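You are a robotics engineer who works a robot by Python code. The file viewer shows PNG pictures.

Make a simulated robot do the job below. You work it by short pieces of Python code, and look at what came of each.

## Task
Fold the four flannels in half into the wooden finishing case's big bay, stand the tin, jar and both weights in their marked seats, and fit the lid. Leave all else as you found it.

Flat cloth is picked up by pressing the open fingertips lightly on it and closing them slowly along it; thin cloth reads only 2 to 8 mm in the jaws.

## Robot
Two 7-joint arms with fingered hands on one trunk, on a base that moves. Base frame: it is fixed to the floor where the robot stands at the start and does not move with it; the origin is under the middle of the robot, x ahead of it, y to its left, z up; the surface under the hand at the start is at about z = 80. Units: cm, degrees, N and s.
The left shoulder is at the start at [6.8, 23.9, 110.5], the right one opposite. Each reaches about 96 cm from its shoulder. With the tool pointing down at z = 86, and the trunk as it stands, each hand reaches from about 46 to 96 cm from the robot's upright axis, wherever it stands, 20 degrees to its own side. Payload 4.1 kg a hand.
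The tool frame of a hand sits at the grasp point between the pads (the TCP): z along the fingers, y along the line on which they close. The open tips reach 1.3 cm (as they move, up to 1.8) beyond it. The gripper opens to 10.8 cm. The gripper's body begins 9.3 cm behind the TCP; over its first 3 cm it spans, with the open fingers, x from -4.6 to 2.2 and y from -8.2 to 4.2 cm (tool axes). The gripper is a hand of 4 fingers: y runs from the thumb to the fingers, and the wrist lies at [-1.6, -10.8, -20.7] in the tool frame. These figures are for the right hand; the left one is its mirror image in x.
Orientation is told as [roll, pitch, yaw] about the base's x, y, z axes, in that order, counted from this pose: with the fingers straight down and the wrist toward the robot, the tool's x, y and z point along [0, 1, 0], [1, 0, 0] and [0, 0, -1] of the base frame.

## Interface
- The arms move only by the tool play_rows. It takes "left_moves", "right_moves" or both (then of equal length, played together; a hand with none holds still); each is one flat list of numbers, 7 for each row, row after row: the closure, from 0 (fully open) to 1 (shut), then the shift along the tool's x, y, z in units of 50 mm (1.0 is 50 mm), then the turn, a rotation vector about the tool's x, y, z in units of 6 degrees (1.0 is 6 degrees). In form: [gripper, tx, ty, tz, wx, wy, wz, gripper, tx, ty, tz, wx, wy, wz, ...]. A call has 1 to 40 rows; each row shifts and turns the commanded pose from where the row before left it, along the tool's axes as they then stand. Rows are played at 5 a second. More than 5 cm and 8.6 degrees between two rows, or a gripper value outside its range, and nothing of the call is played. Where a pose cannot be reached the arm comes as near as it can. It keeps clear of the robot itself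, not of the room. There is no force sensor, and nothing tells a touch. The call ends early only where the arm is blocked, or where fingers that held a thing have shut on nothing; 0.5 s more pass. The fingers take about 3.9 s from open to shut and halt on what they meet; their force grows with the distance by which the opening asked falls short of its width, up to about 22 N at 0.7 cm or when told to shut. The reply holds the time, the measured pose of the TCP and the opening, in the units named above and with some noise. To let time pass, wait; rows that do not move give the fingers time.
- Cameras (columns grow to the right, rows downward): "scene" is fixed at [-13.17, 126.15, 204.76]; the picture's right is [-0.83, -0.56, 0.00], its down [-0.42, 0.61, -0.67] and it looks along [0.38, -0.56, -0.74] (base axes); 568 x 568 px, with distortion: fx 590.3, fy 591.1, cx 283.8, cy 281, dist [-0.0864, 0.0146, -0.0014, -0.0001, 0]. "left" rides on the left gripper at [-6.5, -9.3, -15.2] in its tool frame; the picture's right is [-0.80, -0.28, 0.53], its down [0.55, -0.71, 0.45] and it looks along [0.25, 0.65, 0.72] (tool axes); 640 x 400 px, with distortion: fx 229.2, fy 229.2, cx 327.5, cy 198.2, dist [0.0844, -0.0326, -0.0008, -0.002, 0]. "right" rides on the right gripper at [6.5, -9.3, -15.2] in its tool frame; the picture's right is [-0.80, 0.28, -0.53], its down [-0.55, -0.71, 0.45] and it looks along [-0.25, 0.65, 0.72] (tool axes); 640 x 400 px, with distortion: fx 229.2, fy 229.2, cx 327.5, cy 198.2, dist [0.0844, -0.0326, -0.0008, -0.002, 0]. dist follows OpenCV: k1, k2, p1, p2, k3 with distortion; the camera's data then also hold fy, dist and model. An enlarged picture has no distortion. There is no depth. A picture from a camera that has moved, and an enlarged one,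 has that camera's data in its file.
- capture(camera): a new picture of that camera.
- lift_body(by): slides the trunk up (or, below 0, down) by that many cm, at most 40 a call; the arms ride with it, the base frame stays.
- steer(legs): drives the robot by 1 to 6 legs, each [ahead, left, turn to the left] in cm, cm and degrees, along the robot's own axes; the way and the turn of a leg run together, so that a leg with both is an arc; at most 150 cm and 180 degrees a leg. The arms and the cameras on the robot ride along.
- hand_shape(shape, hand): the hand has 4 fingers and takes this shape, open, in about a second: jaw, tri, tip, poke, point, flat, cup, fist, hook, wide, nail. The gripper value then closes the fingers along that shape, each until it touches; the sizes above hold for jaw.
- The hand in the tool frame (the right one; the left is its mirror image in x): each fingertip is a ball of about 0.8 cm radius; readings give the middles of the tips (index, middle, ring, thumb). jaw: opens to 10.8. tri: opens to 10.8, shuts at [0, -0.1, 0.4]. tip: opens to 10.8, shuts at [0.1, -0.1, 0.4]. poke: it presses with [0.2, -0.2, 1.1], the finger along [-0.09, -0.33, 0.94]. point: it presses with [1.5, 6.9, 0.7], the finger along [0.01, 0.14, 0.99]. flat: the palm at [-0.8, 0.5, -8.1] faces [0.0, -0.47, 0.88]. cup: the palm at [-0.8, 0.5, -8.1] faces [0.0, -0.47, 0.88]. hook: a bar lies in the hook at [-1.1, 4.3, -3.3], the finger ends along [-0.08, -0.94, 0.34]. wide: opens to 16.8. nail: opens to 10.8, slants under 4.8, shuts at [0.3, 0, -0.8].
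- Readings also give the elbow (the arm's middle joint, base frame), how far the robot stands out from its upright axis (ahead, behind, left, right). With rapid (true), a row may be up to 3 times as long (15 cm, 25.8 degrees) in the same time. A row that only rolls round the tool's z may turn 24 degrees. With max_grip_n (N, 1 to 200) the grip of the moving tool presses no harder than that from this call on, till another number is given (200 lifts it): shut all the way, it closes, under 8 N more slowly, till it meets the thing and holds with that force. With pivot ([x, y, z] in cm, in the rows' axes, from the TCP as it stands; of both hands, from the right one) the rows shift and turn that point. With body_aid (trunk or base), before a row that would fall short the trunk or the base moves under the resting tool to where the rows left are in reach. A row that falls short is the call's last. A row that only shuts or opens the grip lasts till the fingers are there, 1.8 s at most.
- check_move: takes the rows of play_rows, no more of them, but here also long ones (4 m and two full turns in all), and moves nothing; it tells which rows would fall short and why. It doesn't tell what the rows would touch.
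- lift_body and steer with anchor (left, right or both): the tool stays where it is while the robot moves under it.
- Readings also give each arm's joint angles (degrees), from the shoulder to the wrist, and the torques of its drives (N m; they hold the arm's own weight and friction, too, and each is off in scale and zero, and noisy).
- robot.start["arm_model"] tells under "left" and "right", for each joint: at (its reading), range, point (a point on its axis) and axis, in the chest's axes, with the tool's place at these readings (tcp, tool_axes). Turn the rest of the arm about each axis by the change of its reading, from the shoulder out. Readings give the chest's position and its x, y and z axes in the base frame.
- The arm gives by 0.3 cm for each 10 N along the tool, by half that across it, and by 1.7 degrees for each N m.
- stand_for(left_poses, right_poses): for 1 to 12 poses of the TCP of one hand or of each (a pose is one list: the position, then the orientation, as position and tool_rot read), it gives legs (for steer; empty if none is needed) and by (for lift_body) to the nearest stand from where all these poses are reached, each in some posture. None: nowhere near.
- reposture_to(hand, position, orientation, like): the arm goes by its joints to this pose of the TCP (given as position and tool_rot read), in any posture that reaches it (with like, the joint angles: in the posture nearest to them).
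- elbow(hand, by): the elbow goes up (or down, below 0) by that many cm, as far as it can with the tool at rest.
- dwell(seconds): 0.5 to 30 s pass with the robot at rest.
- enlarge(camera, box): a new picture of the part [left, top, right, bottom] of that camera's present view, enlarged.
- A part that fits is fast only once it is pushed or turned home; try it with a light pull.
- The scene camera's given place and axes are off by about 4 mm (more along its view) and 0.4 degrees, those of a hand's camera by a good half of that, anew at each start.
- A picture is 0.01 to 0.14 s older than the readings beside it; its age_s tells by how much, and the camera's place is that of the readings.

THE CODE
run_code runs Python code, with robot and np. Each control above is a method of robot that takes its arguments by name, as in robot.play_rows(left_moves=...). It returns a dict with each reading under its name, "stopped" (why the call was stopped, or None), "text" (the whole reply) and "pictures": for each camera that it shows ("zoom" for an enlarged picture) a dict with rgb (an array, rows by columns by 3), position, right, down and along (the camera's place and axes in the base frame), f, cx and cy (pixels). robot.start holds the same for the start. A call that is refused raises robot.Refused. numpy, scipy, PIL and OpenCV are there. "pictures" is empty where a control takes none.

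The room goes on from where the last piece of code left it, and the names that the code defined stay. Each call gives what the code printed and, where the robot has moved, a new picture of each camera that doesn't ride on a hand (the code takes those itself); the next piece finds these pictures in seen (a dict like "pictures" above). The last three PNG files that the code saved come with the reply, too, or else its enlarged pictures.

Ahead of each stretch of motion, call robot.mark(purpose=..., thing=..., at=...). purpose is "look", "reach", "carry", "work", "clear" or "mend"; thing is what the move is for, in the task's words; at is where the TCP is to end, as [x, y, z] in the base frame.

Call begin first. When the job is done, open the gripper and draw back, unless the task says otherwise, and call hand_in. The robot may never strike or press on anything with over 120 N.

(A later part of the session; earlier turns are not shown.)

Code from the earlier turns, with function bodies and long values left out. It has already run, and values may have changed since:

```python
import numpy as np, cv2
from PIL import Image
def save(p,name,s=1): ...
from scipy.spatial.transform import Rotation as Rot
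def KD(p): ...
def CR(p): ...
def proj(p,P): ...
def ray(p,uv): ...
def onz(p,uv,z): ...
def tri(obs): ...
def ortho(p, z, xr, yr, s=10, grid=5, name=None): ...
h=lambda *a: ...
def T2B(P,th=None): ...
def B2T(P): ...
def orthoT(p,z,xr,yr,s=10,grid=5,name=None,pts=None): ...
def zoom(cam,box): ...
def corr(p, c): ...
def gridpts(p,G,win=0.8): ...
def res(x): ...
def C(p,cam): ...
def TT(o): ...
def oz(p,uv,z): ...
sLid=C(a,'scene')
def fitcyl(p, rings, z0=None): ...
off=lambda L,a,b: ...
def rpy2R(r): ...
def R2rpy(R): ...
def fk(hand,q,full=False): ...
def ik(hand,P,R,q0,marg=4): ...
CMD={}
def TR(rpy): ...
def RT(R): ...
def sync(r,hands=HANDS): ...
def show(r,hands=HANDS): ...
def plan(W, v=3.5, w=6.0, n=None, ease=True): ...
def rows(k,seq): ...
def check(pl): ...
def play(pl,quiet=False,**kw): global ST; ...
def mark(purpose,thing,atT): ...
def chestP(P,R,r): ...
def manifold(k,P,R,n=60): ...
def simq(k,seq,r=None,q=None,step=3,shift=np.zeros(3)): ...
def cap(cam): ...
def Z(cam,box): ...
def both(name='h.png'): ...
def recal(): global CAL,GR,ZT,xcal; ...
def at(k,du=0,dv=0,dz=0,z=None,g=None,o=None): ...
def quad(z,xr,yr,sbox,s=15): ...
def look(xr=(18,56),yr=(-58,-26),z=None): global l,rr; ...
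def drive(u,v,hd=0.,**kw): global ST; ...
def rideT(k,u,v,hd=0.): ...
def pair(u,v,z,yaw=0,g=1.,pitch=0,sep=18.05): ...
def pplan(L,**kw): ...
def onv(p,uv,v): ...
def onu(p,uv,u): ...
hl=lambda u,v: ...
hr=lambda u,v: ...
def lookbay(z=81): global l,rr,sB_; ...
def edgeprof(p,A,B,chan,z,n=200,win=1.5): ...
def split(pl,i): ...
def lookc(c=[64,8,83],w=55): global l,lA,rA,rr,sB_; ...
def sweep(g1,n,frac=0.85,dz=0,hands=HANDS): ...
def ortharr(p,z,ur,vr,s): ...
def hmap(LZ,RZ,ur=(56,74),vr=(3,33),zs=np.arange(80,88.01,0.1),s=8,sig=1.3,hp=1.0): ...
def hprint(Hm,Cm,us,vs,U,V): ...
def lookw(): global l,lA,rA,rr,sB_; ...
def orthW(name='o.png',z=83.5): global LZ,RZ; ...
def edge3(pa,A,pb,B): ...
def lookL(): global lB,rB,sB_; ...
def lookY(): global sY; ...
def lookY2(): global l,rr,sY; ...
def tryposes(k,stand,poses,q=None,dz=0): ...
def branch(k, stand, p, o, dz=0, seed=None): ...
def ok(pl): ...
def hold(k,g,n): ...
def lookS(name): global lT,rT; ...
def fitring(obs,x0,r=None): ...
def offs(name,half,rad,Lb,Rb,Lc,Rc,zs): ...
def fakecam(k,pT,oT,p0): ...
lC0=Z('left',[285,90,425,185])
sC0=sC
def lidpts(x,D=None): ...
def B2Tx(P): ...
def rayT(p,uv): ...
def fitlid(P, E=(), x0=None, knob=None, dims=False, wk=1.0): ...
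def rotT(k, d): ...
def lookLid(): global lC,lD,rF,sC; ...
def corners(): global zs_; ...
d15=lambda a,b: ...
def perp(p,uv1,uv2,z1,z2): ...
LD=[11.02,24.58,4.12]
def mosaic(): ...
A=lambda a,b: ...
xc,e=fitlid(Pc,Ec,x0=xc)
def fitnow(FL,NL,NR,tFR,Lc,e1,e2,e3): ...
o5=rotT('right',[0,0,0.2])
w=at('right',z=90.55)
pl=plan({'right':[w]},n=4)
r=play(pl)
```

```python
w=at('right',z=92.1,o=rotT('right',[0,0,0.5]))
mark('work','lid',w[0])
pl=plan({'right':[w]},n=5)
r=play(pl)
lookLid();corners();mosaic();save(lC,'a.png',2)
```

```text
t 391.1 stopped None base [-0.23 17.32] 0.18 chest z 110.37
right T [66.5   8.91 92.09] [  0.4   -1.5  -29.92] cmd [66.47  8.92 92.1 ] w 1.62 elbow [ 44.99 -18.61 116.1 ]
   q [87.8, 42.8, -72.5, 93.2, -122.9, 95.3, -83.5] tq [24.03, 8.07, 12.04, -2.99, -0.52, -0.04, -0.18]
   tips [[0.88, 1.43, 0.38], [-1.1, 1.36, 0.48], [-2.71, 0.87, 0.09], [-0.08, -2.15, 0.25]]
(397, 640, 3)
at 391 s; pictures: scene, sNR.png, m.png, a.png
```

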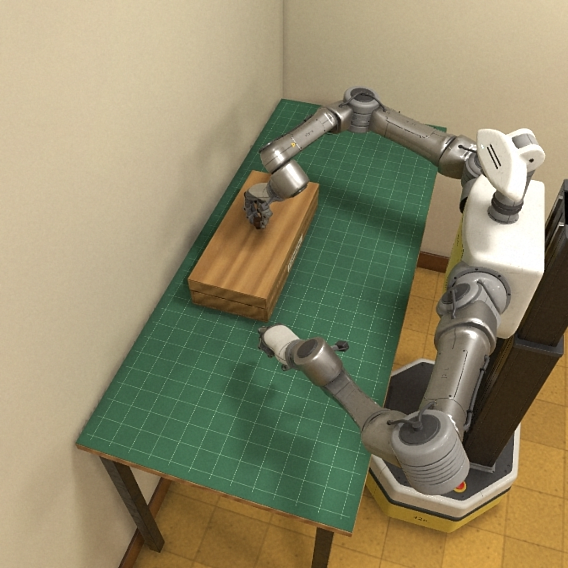

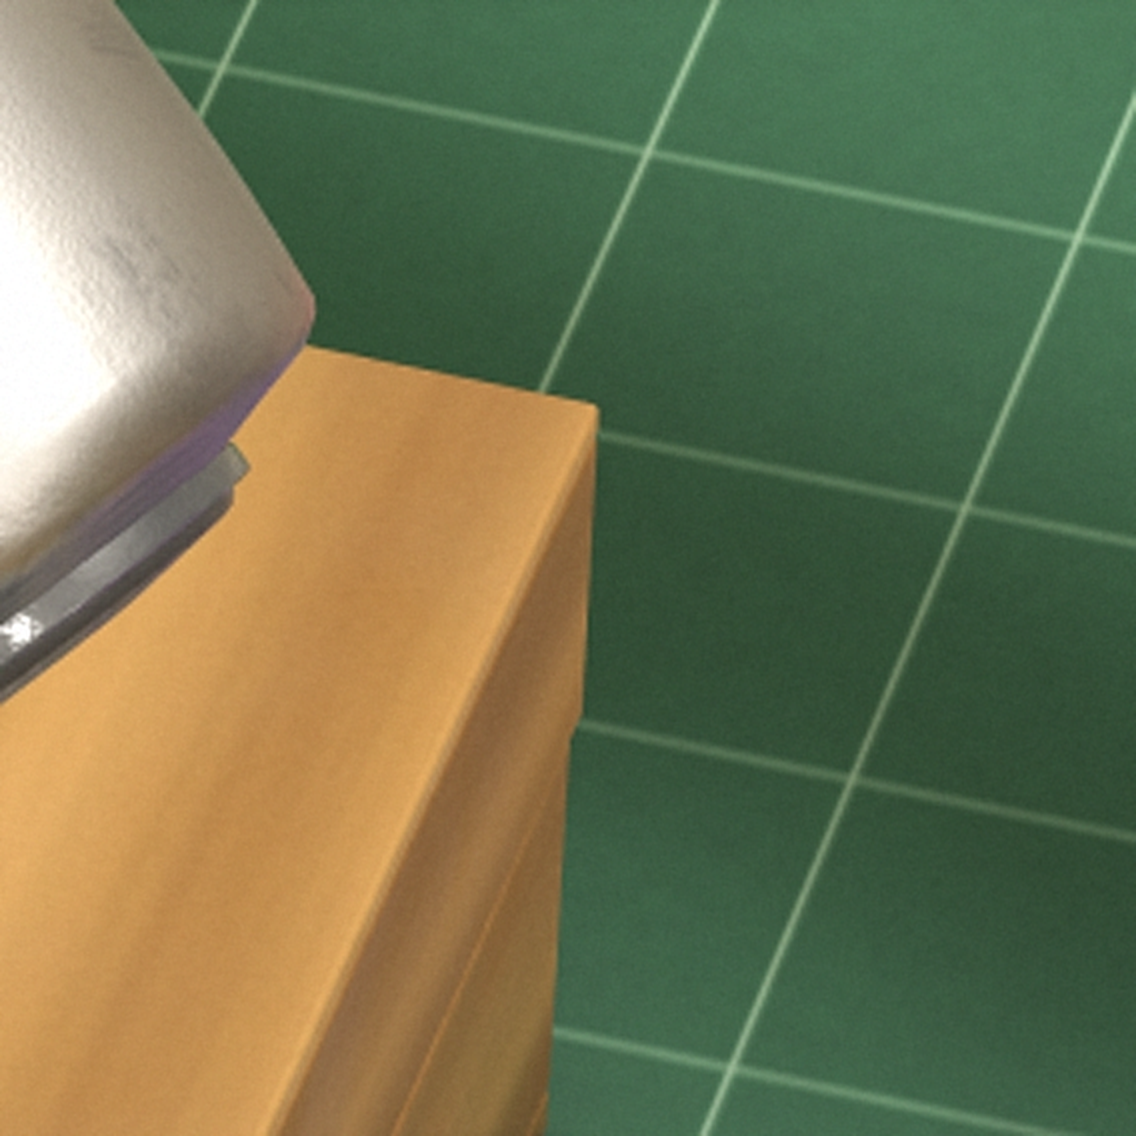

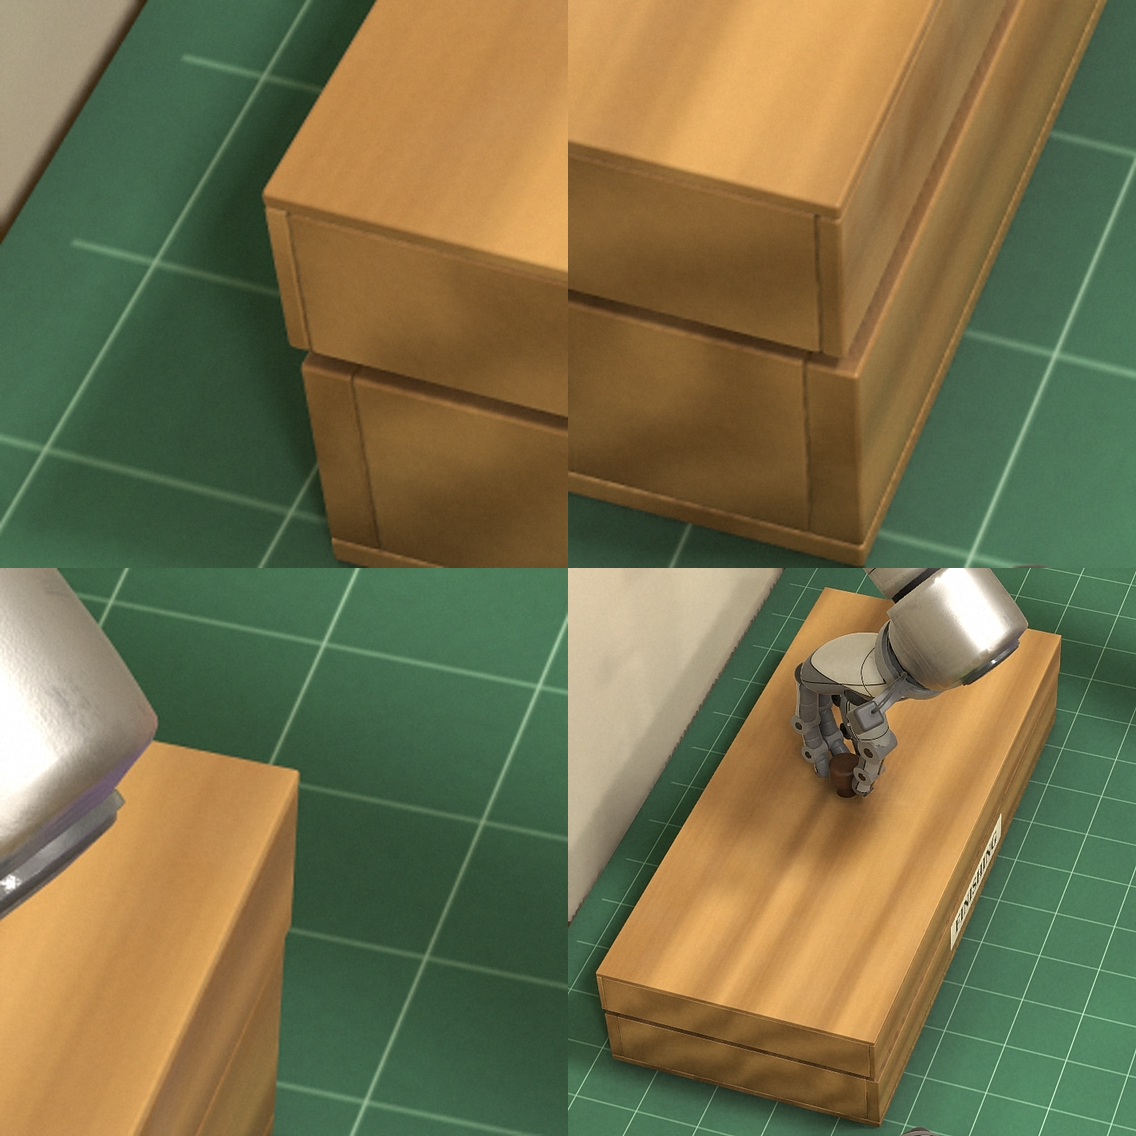

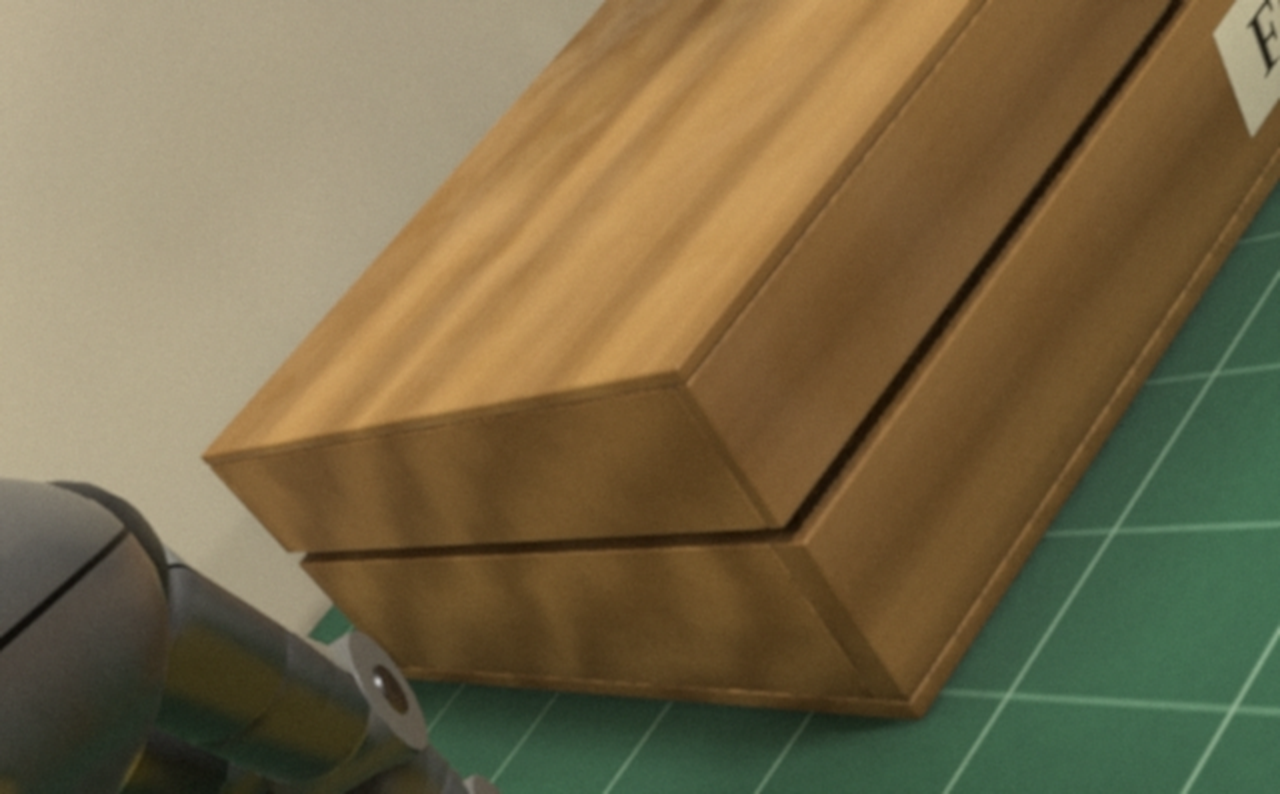

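```python
am=robot.start['arm_model']['right']
def jac(qq):
    Rm=np.eye(3);t=np.zeros(3);ax=[];pt=[]
    for i in range(7):
        a0=np.array(am['axis'][i]);p0=np.array(am['point'][i])
        ax.append(Rm@a0);pt.append(Rm@p0+t)
        Ri=Rot.from_rotvec(a0*np.radians(qq[i]-am['at'][i])).as_matrix()
        t=t+Rm@(p0-Ri@p0);Rm=Rm@Ri
    tc=Rm@np.array(am['tcp'])+t
    return np.array([np.cross(a,(tc-p)/100) for a,p in zip(ax,pt)])
J=jac([87.2, 42.5, -72.6, 92.9, -123.6, 94.9, -83.1]);print(J.round(3))
dt=np.array([24.03, 8.07, 12.04, -2.99, -0.52, -0.04, -0.18])-np.array([14.42, 2.59, 2.93, -0.87, 1.72, -0.07, -0.19])
print('F',np.linalg.lstsq(J,dt,rcond=None)[0].round(1),(dt/J[:,2]).round(1))
print(LD,xc)
save(lC0,'a.png',2);save(sC0,'b.png',2);save(sLid,'c.png',2)
```

```text
[[ 0.15  0.17  0.57]
 [ 0.19 -0.56  0.16]
 [ 0.07  0.23  0.37]
 [-0.28  0.19 -0.03]
 [-0.23  0.09 -0.07]
 [-0.09 -0.21 -0.  ]
 [ 0.03  0.03  0.01]]
F [ 4.  -2.1 19.2] [16.9 33.9 24.7 75.7 34.3 -9.7  0.9]
[11.02, 24.58, 4.12] [66.43  9.04 85.3  -0.06  0.42 -0.19]
at 391 s; pictures: a.png, b.png, c.png
```

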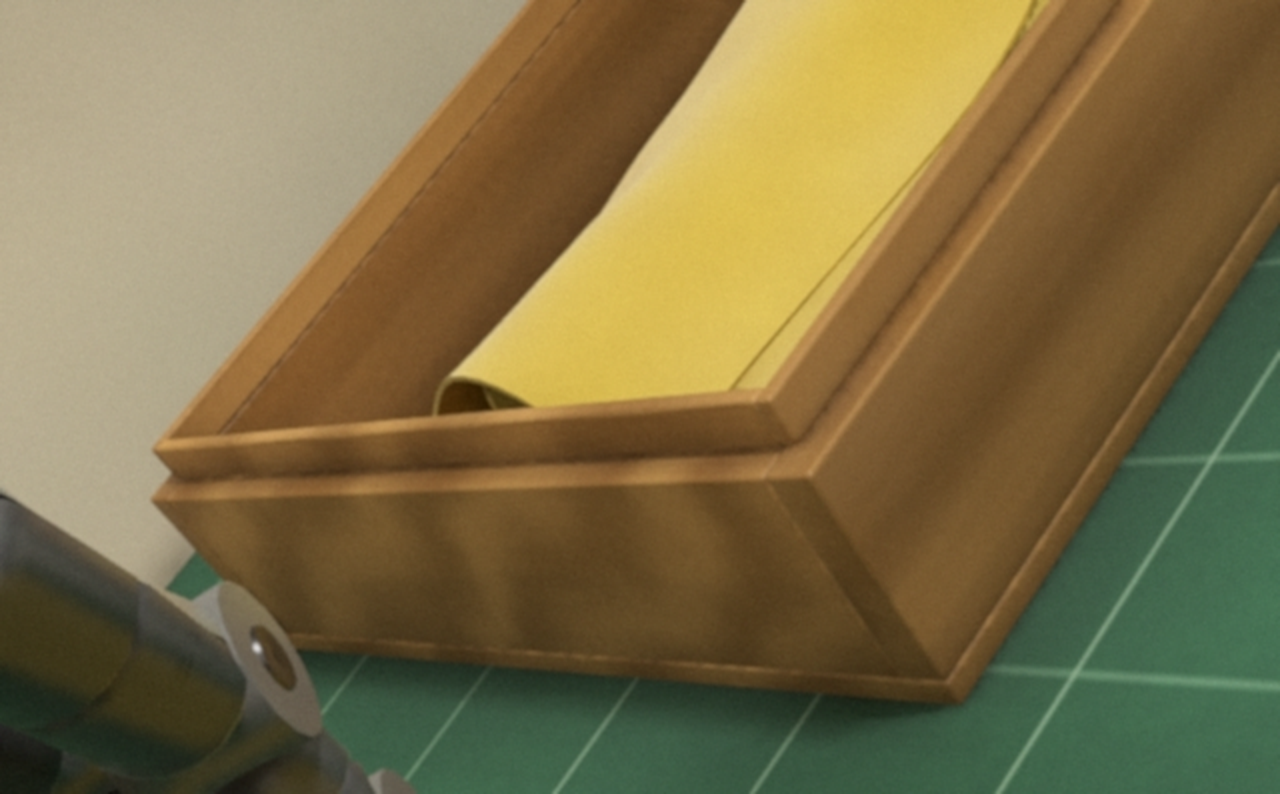

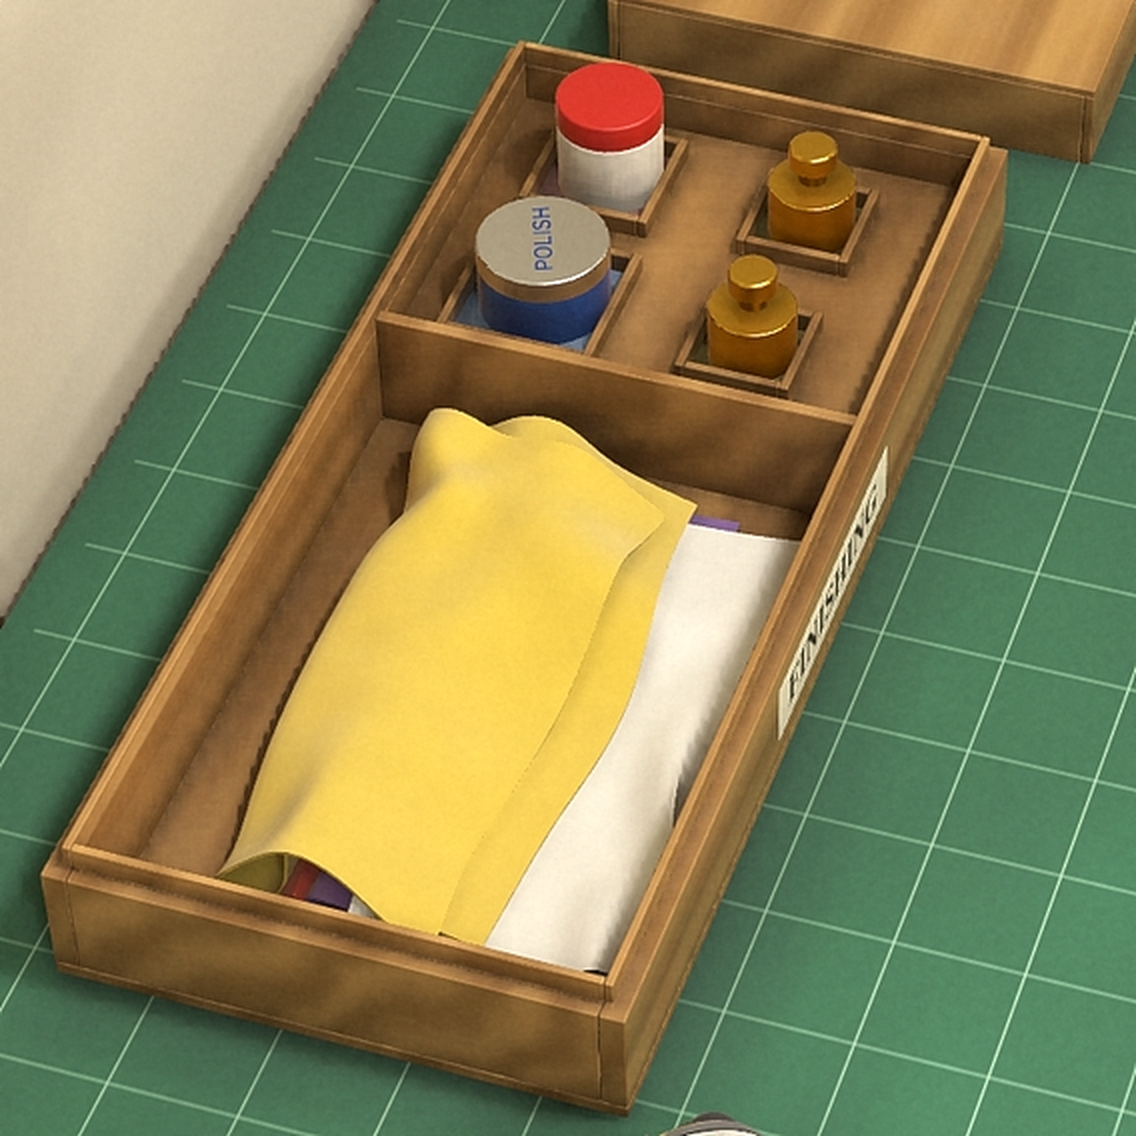

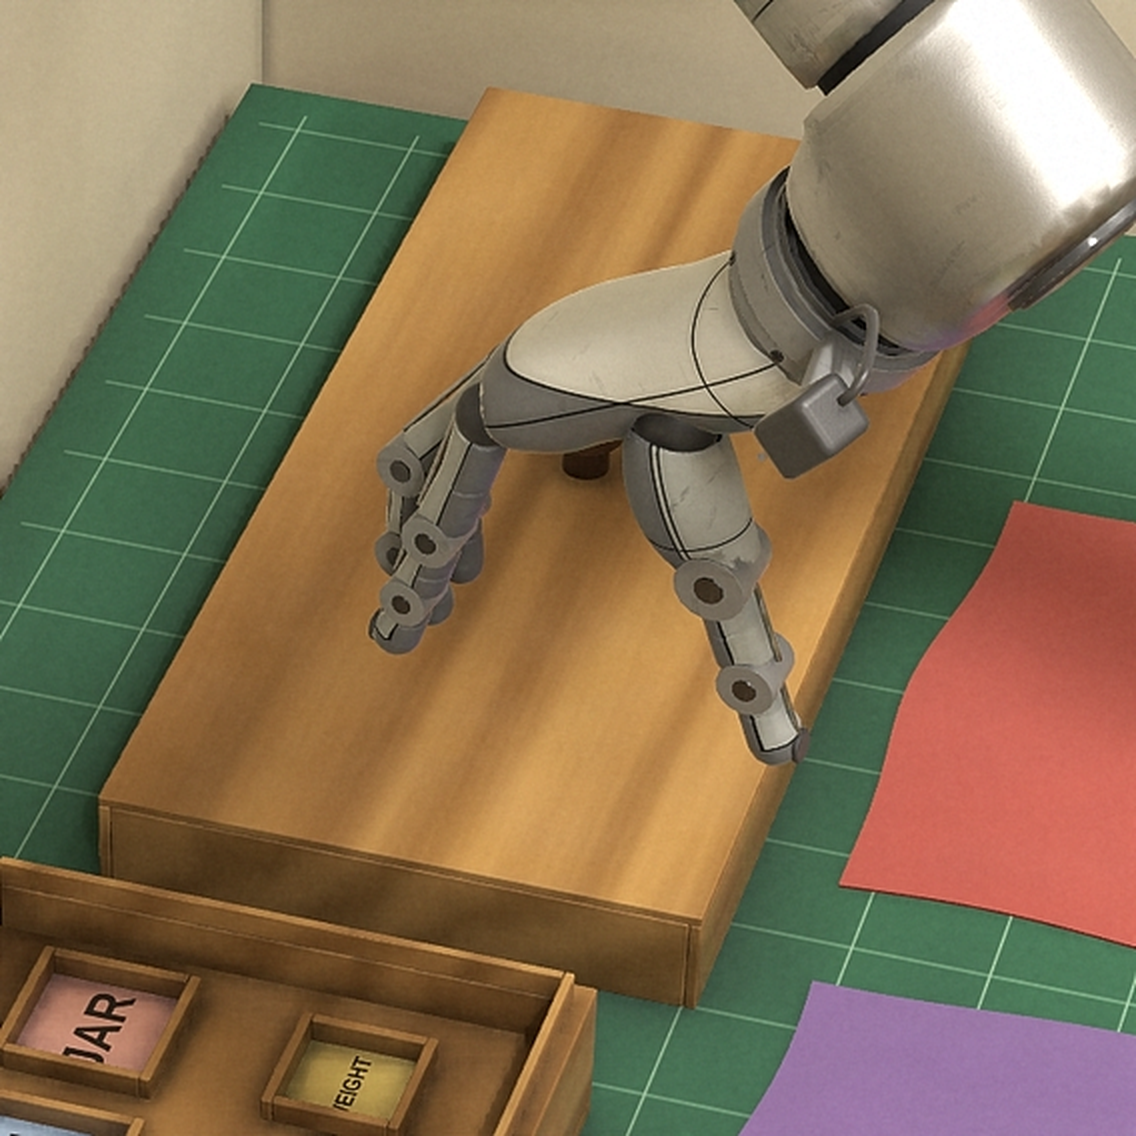

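```python
o=rotT('right',[0,0,0.35])
w1=at('right',du=-0.04,z=91.95,o=o);w2=at('right',du=-0.04,z=89.85,o=o)
mark('work','lid',w2[0])
r=play(plan({'right':[w1]},n=3),quiet=True)
r=play(plan({'right':[w2]},n=8))
lookLid();corners();mosaic();save(lC,'a.png',2)
```

```text
t 394.3 stopped None base [-0.23 17.32] 0.18 chest z 110.38
right T [66.47  9.   90.7 ] [  0.5   -1.4  -29.22] cmd [66.43  8.92 89.85] w 1.54 elbow [ 45.12 -18.54 115.3 ]
   q [86.7, 42.4, -73.2, 93.0, -123.9, 93.9, -83.5] tq [16.1, 5.46, 4.13, -1.99, 0.34, 0.03, -0.02]
   tips [[0.9, 1.26, 0.41], [-1.1, 1.28, 0.41], [-2.72, 0.69, -0.02], [-0.03, -1.78, 0.2]]
(397, 640, 3)
at 394 s; pictures: scene, sNR.png, m.png, a.png
```

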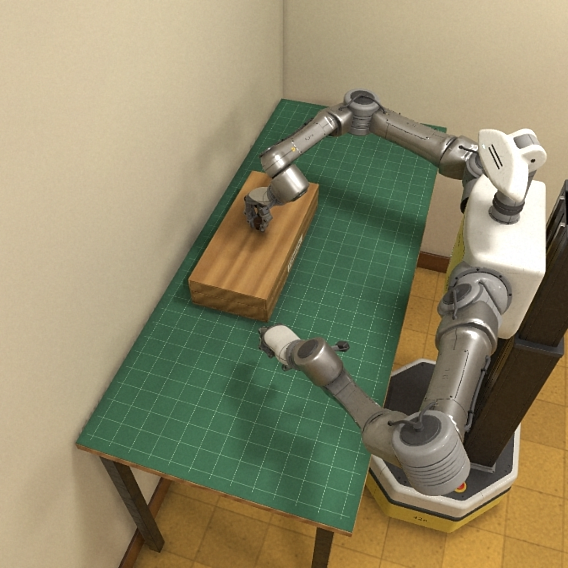

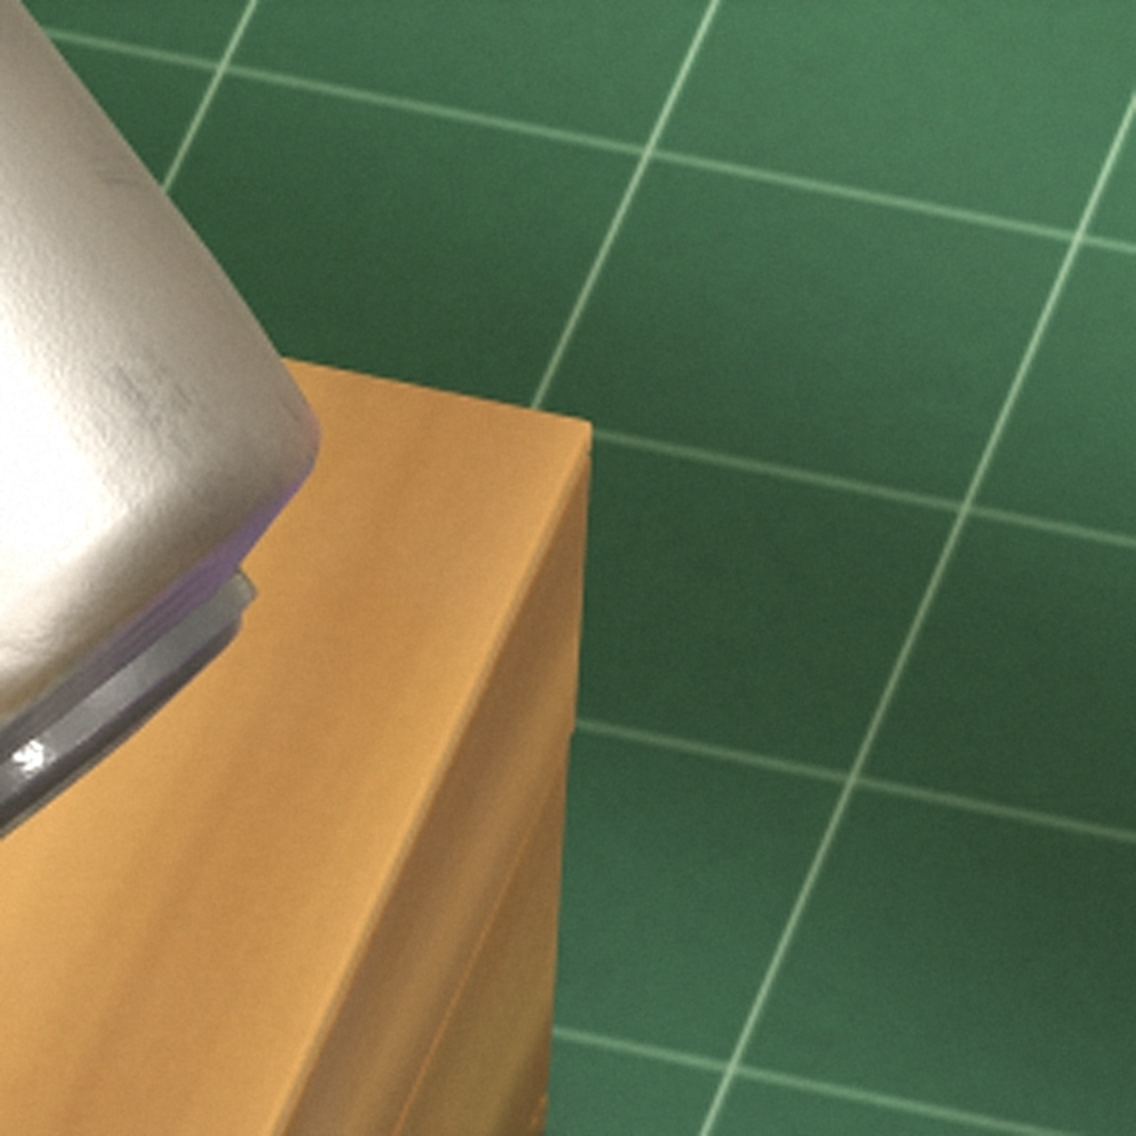

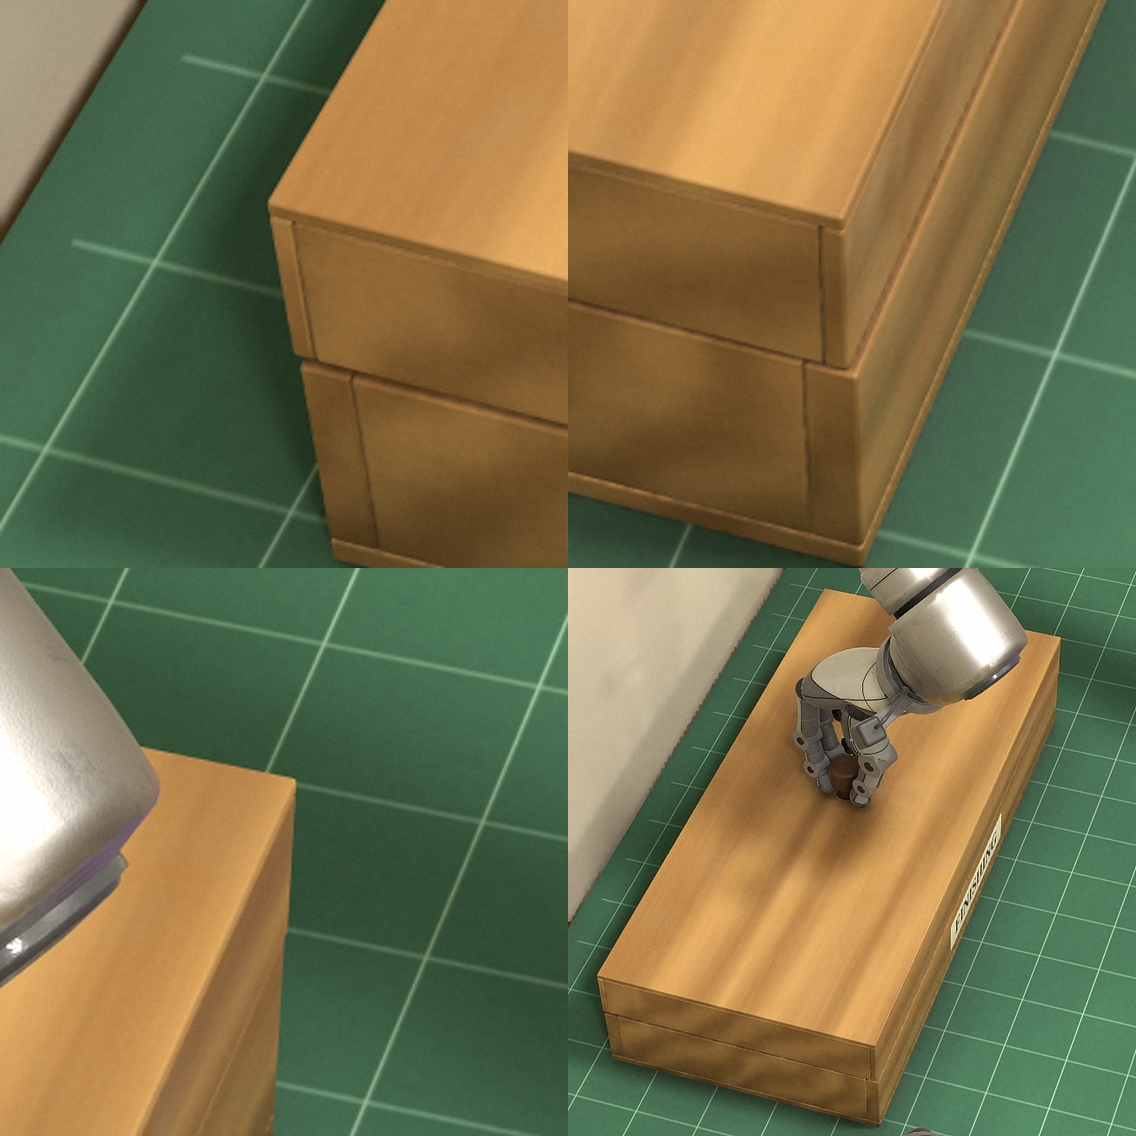

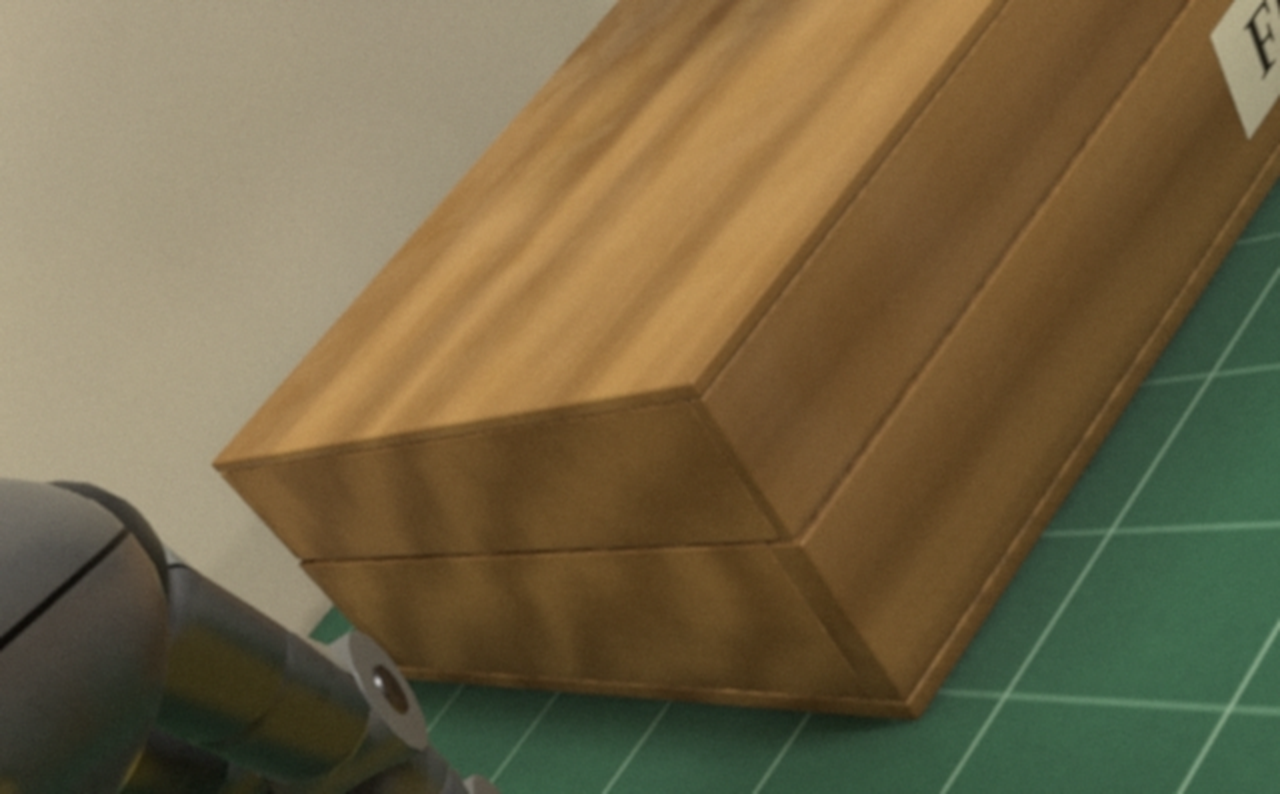

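```python
w2=at('right',z=88.85)
mark('work','lid',w2[0])
r=play(plan({'right':[w2]},n=5))
lookLid();corners();mosaic();save(lC,'a.png',2)
```

```text
t 395.8 stopped None base [-0.23 17.32] 0.18 chest z 110.4
right T [66.48  9.01 90.69] [  0.9   -1.4  -29.02] cmd [66.43  8.92 88.85] w 1.54 elbow [ 45.09 -18.64 115.1 ]
   q [86.4, 42.5, -73.2, 92.8, -124.1, 93.2, -83.7] tq [7.4, 0.3, -3.91, -1.81, 1.85, -0.37, -0.26]
   tips [[0.9, 1.26, 0.41], [-1.03, 1.18, 0.32], [-2.72, 0.69, -0.02], [-0.03, -1.78, 0.2]]
(397, 640, 3)
at 396 s; pictures: scene, sNR.png, m.png, a.png
```

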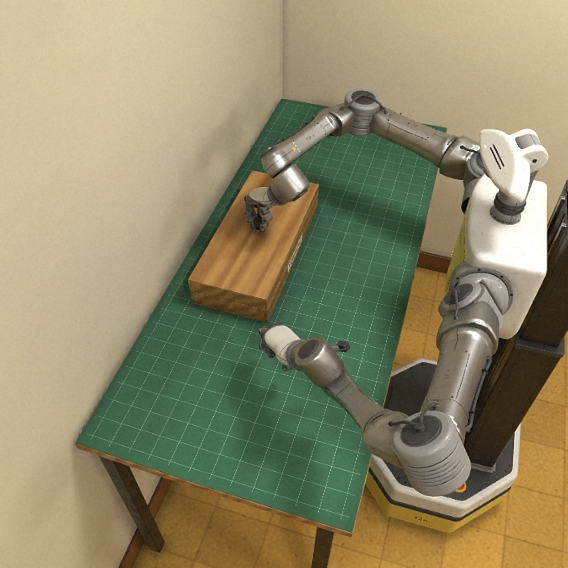

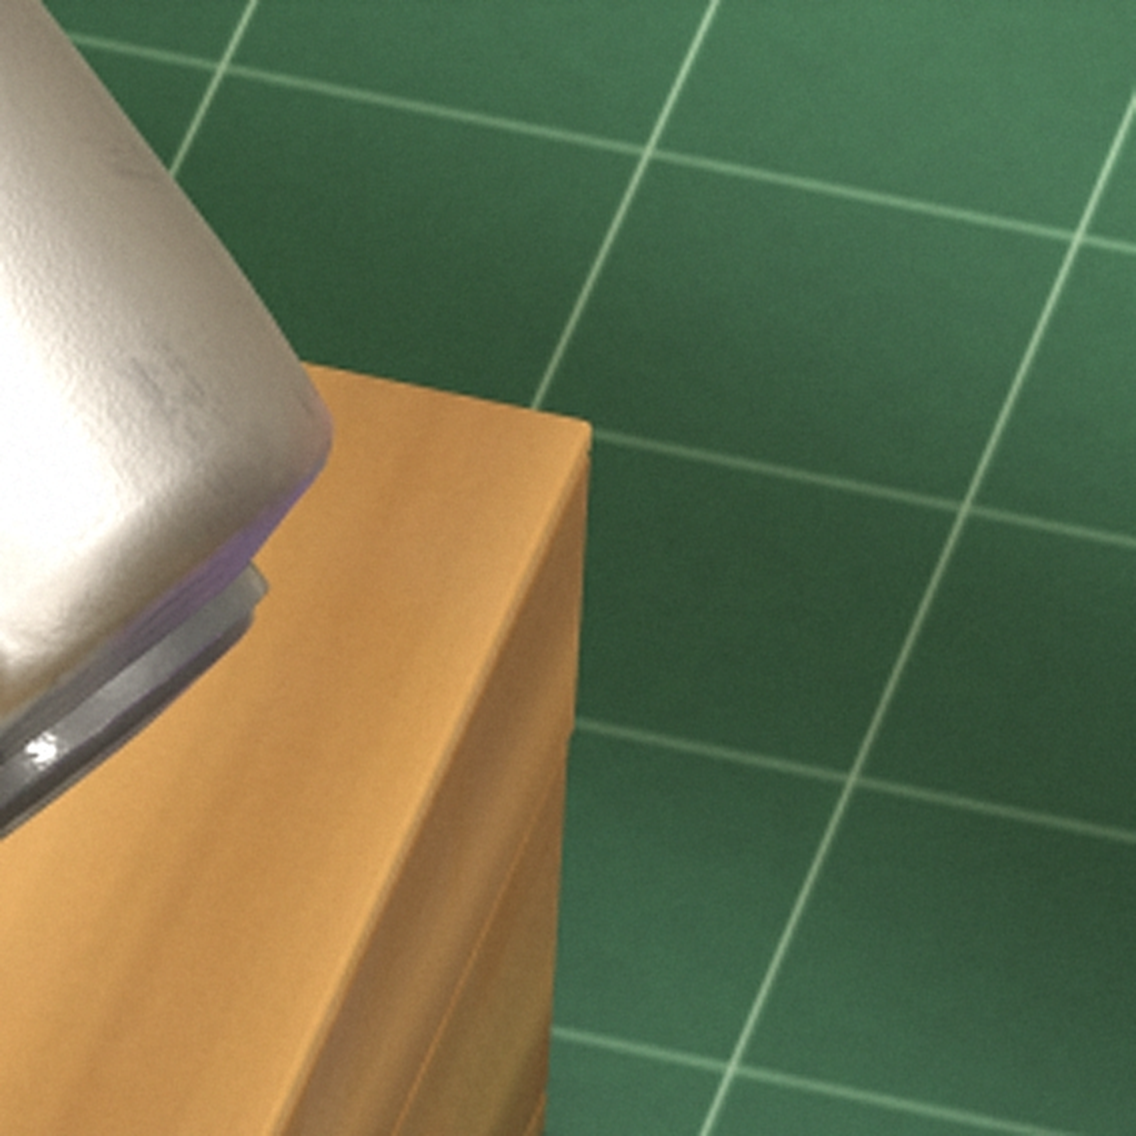

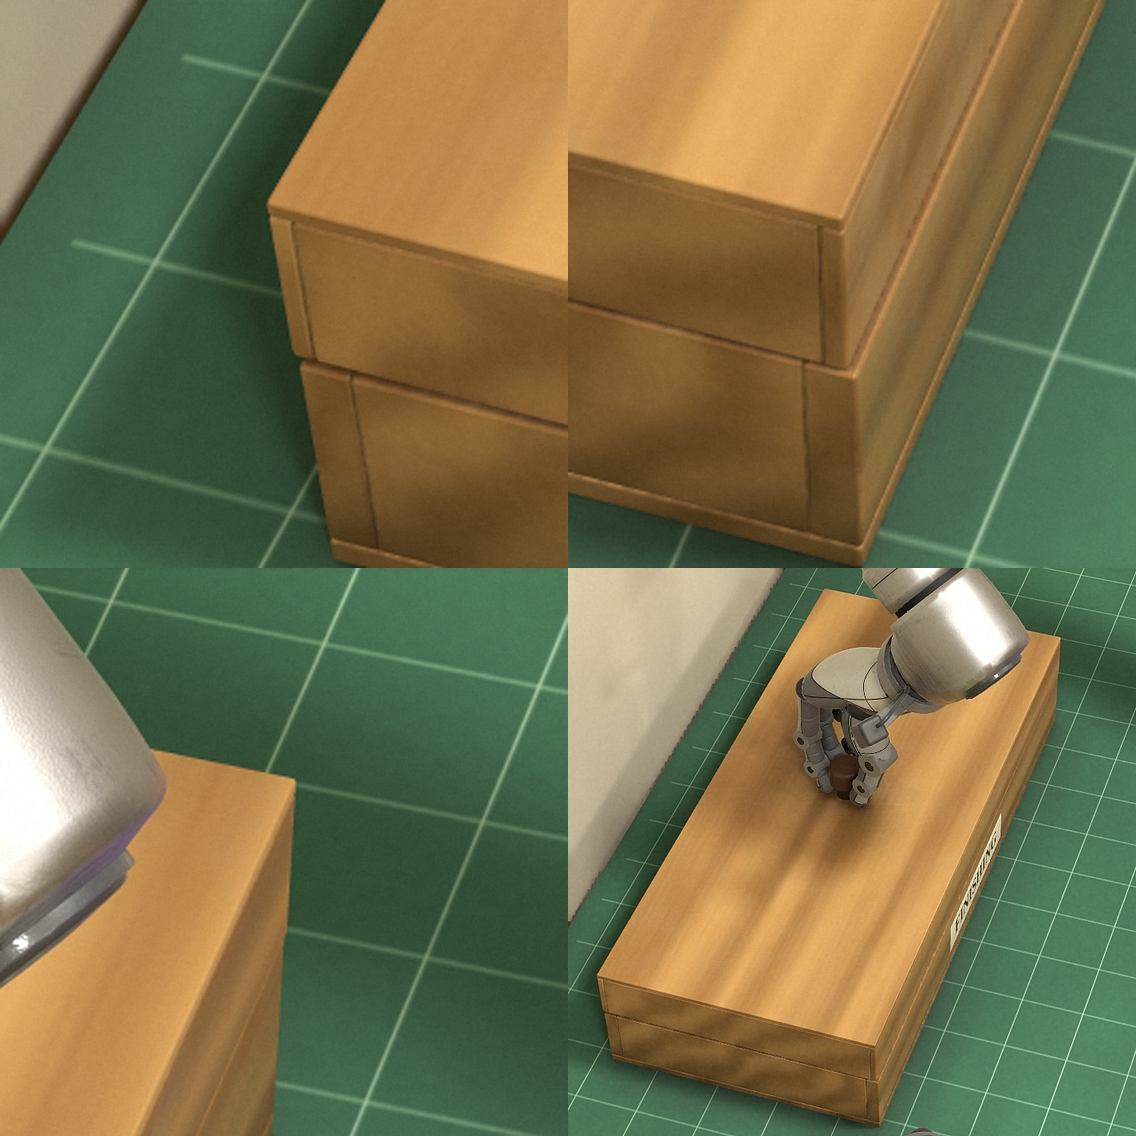

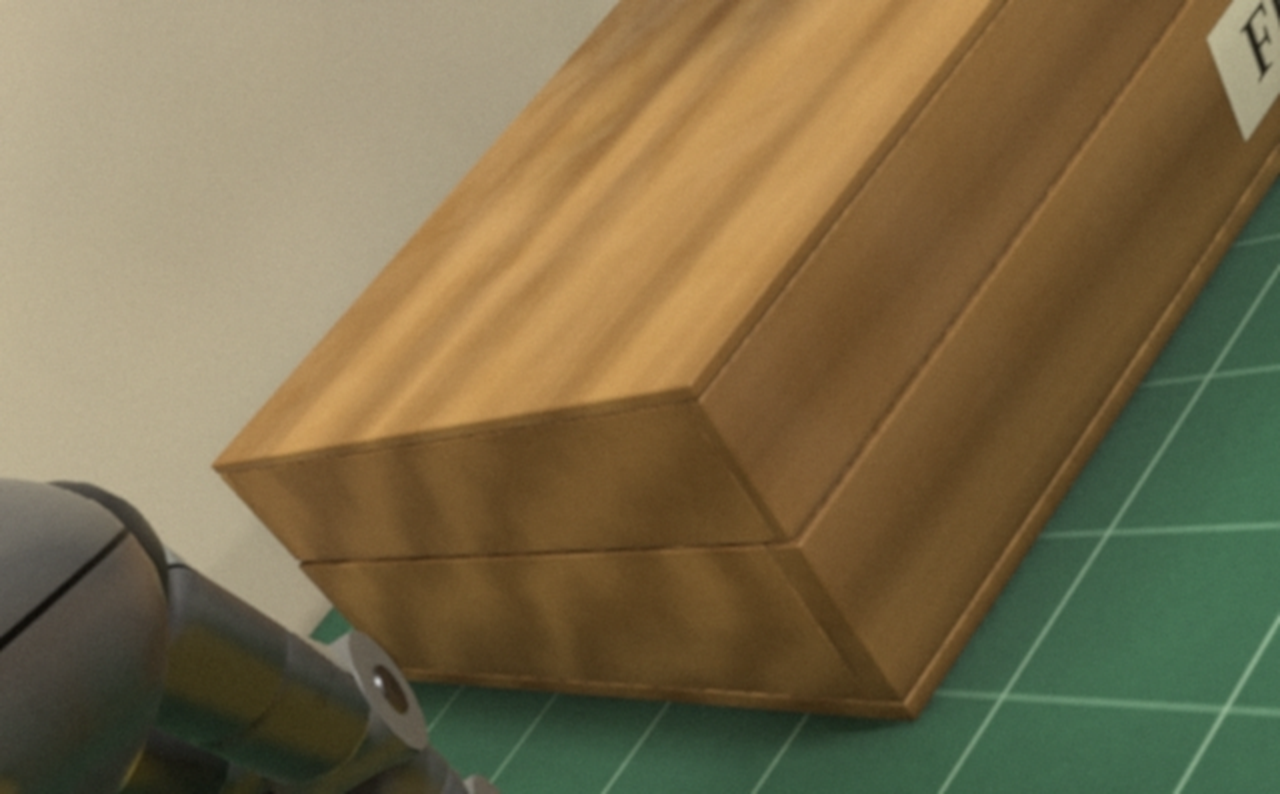

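```python
w2=at('right',dv=0.1,z=91.05)
mark('work','lid',w2[0])
r=play(plan({'right':[w2]},n=6))
lookLid();corners();mosaic();save(lC,'a.png',2)
```

```text
t 397.5 stopped None base [-0.23 17.32] 0.18 chest z 110.37
right T [66.45  9.02 91.13] [  0.4   -1.4  -29.22] cmd [66.43  9.02 91.05] w 1.4 elbow [ 45.09 -18.64 115.7 ]
   q [87.3, 42.7, -73.2, 93.4, -123.4, 94.3, -83.4] tq [24.29, 10.42, 11.87, -2.79, -0.72, 0.07, -0.06]
   tips [[0.9, 1.26, 0.41], [-1.06, 1.3, 0.35], [-2.72, 0.69, -0.02], [-0.03, -1.78, 0.2]]
(397, 640, 3)
at 397 s; pictures: scene, sNR.png, m.png, a.png
```

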